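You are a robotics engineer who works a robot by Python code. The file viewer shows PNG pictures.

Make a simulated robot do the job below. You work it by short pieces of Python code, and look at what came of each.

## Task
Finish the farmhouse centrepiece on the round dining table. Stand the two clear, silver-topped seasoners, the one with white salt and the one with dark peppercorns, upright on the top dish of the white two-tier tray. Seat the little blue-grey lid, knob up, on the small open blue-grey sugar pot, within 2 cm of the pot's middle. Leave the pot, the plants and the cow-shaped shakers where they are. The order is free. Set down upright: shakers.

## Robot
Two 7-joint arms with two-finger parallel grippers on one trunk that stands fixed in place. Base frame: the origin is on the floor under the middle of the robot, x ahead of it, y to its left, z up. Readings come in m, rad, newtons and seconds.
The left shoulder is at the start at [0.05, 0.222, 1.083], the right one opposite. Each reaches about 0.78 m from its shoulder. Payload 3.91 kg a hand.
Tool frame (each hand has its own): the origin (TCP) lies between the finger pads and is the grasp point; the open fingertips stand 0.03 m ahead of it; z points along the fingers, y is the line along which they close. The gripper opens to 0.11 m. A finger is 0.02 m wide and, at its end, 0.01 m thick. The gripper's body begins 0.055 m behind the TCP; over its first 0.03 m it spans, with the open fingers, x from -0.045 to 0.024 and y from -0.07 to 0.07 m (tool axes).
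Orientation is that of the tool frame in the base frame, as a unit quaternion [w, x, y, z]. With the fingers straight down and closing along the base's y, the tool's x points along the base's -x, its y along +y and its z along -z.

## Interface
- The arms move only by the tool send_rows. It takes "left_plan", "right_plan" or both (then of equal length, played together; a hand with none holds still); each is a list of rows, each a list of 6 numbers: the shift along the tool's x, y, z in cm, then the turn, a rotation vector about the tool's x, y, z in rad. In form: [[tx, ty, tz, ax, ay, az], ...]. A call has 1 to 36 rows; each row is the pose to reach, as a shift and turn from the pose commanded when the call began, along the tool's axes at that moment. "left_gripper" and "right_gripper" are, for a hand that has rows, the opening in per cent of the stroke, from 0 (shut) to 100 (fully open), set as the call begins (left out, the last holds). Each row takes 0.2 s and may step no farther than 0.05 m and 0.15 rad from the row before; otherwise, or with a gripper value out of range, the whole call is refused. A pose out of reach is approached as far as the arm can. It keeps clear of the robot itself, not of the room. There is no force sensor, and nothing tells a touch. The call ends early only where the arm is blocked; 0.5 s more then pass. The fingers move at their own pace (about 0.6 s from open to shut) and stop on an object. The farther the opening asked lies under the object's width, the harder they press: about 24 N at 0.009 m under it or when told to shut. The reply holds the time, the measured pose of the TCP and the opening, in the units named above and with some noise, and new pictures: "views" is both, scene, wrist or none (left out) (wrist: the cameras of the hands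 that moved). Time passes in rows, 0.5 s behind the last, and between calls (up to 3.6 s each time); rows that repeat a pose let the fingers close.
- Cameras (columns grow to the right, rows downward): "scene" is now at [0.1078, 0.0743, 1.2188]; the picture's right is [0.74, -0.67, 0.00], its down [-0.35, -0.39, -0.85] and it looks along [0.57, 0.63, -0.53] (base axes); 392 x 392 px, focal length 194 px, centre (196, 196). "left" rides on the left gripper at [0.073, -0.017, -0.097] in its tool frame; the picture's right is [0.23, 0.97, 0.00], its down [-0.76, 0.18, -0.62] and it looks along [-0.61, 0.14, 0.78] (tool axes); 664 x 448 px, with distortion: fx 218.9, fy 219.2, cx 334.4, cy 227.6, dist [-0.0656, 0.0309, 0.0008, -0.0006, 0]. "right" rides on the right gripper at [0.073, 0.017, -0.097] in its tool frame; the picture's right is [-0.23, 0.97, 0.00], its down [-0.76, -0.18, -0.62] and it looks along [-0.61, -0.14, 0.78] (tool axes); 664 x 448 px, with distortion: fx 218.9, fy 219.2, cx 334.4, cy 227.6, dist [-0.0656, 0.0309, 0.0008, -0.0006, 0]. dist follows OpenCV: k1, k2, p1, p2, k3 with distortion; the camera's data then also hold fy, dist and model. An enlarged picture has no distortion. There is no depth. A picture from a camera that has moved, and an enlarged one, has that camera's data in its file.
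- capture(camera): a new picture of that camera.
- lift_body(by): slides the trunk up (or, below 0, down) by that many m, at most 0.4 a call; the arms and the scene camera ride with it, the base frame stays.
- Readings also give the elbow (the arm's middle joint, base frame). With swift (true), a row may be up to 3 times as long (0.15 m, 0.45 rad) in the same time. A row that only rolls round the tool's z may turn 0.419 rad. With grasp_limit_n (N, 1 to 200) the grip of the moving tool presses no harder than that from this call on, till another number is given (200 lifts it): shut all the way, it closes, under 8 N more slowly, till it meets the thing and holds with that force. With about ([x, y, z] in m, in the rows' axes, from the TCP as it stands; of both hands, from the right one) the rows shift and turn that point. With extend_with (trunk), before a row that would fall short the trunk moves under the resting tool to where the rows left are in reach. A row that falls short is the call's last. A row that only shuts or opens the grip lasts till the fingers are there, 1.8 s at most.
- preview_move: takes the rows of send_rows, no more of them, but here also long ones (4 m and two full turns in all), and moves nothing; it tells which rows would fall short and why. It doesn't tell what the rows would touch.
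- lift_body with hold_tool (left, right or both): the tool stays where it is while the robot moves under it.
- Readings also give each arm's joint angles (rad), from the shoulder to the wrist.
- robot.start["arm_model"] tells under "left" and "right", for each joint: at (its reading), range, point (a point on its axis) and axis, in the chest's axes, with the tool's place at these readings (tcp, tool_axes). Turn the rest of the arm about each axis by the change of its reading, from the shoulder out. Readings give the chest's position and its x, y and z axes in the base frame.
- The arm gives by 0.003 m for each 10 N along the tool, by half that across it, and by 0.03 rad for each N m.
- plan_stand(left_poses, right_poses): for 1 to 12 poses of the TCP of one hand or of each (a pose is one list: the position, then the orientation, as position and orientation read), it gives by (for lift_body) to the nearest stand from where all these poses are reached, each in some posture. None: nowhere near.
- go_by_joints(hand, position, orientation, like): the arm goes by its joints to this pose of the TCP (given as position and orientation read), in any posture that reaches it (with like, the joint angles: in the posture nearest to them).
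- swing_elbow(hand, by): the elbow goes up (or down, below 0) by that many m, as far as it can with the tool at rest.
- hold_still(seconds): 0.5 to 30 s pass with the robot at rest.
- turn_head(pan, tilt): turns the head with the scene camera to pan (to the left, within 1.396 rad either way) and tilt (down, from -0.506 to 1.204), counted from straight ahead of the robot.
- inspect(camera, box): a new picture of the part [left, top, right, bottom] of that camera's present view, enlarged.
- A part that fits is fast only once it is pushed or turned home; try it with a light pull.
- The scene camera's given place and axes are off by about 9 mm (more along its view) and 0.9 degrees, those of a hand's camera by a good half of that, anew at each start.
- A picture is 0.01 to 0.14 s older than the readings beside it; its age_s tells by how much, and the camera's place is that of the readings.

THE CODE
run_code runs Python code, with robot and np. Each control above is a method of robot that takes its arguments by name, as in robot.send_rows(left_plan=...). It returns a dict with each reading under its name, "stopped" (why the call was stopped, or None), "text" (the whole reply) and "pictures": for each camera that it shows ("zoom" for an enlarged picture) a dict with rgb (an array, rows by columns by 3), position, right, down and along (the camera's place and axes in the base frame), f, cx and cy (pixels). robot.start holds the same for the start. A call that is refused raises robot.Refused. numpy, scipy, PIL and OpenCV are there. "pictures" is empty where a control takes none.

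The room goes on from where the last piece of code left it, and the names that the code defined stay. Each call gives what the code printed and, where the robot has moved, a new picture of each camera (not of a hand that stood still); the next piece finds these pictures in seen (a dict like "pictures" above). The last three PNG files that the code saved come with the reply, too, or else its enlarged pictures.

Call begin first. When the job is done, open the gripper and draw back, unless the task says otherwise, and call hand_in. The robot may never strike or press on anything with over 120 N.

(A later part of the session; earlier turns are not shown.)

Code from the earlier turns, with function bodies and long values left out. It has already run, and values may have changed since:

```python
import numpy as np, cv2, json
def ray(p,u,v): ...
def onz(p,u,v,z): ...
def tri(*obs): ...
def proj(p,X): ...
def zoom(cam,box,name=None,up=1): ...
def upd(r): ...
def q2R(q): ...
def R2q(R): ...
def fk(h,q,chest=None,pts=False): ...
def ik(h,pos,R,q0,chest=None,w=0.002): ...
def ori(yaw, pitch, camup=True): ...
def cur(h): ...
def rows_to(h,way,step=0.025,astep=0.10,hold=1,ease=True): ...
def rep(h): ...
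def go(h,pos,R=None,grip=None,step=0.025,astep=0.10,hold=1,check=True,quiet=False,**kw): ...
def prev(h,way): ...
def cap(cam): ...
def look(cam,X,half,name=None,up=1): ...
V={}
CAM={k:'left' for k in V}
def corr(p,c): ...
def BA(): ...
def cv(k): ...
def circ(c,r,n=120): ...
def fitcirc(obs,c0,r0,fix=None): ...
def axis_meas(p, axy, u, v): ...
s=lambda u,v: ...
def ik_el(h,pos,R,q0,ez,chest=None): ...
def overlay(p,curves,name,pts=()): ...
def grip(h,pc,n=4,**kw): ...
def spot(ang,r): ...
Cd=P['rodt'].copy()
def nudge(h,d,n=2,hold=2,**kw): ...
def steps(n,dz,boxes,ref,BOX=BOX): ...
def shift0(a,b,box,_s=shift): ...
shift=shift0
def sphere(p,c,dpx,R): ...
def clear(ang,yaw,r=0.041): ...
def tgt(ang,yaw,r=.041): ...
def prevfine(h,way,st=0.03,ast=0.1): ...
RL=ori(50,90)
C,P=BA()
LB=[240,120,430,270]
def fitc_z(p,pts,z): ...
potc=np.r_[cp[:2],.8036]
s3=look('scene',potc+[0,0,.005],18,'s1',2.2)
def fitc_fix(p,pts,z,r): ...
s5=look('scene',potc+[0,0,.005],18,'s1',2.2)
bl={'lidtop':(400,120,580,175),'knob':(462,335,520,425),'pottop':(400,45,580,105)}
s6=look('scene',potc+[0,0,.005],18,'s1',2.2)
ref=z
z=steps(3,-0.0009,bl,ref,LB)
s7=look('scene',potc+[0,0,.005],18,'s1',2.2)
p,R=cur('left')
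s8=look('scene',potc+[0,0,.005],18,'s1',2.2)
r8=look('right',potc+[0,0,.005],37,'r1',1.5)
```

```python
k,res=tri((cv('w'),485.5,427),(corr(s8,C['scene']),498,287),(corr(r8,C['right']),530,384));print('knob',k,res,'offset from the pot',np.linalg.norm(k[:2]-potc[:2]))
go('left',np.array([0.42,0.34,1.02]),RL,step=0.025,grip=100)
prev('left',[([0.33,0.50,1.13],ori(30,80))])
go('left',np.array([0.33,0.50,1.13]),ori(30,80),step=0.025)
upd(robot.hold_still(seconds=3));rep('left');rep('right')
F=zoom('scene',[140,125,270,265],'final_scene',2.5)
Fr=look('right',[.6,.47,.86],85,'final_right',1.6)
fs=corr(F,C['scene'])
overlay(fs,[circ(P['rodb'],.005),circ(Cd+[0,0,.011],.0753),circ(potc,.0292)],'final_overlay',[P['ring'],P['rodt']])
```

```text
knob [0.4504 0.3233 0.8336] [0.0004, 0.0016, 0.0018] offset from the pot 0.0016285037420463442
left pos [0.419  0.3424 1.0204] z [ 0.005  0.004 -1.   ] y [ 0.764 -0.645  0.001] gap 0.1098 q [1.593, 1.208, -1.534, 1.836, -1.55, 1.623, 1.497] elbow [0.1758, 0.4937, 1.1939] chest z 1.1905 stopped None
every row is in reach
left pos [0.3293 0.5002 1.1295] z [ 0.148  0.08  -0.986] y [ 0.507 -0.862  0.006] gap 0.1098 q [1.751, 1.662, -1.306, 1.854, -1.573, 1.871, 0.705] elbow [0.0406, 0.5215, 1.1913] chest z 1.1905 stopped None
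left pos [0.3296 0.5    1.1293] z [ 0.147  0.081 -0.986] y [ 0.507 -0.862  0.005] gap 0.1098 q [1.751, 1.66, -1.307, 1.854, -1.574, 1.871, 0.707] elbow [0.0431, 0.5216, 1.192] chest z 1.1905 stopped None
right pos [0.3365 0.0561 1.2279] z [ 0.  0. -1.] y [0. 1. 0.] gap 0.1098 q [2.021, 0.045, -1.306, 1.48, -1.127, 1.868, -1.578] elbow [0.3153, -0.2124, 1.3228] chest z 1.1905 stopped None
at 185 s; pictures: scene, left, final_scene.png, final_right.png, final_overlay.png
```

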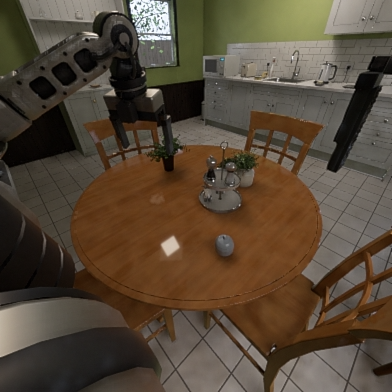

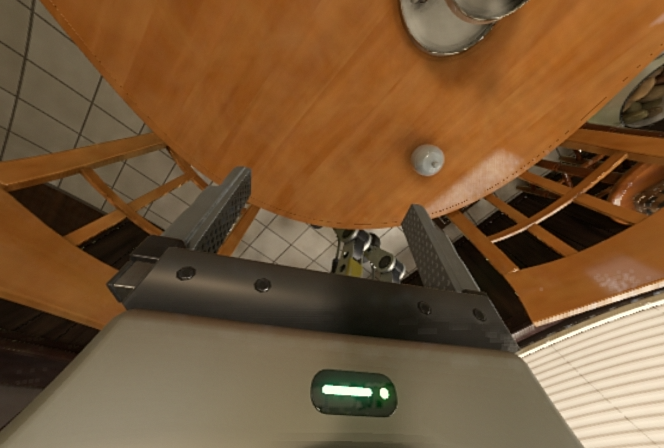

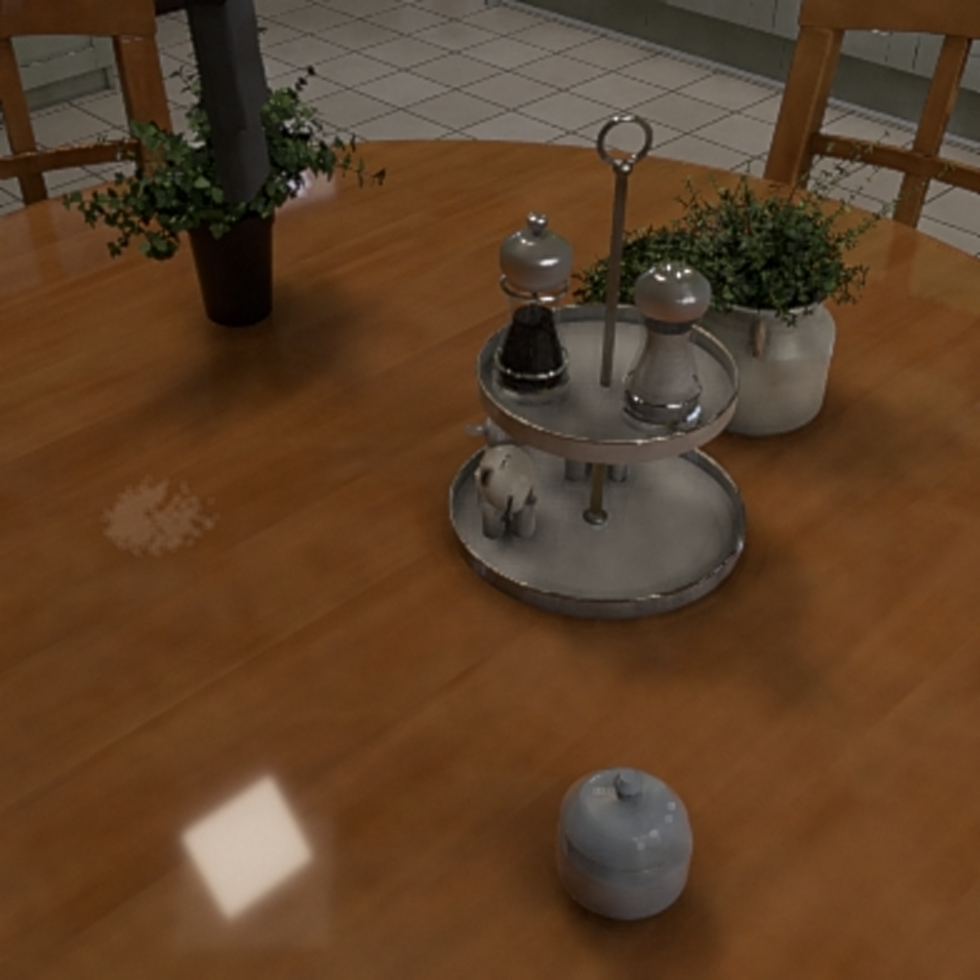

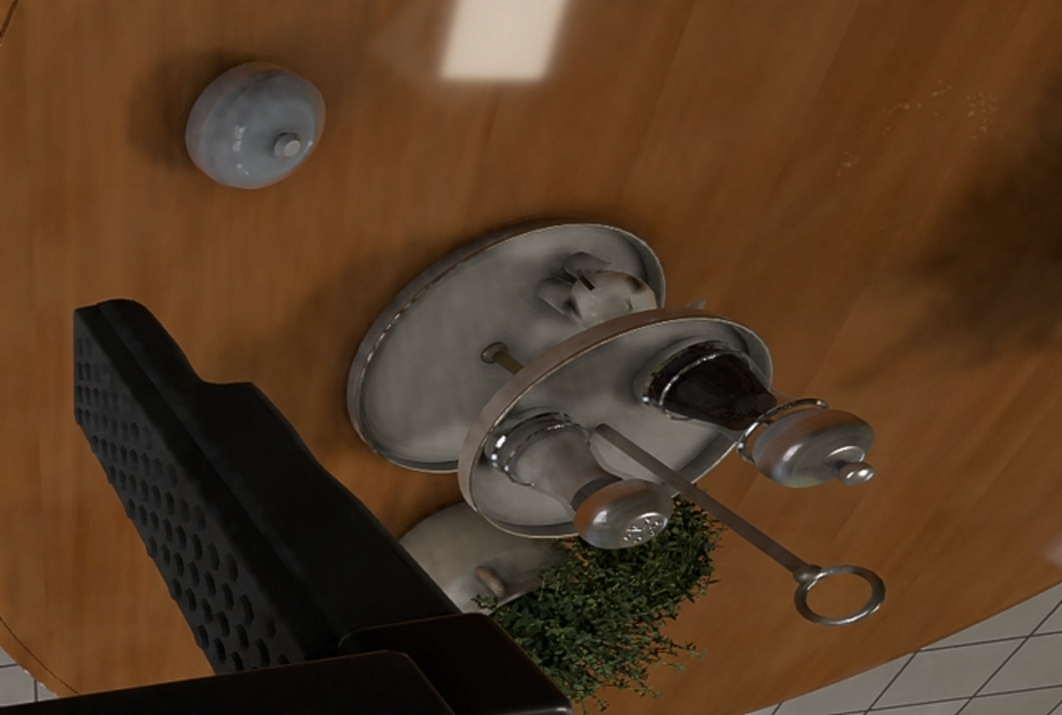

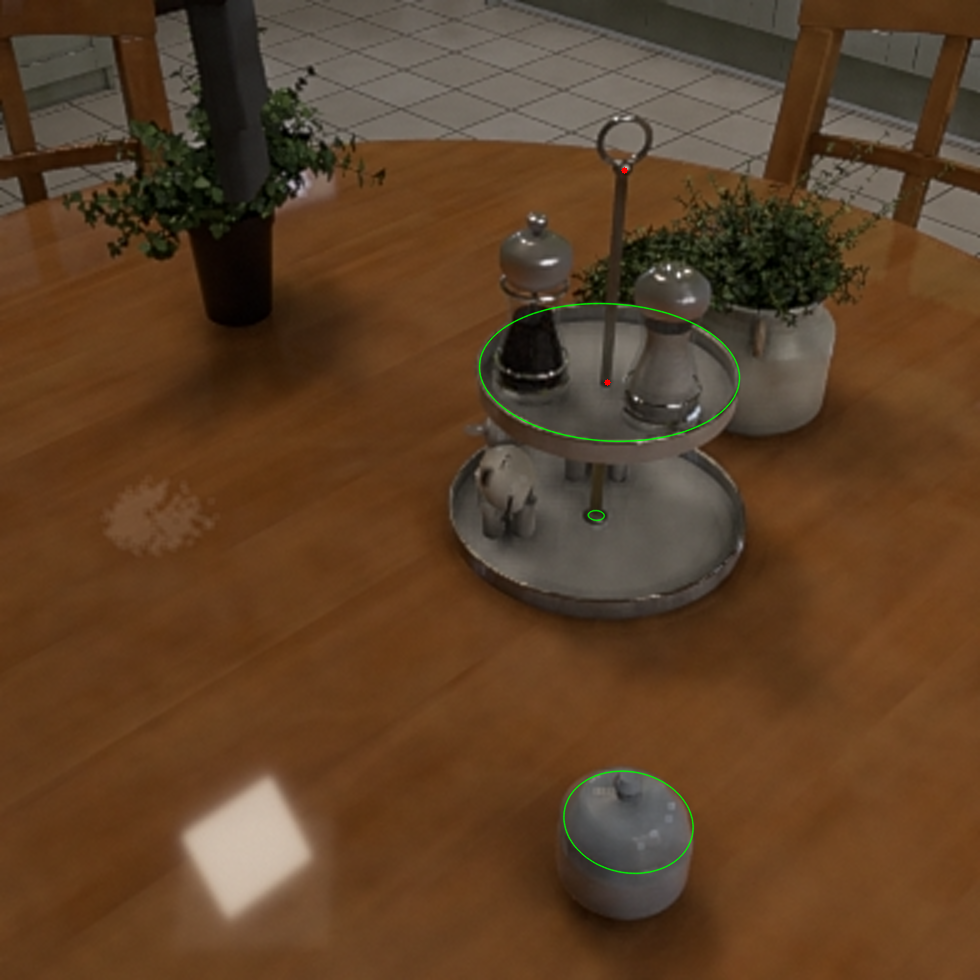

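Request:
hand_in()

```text
Handed in.
```

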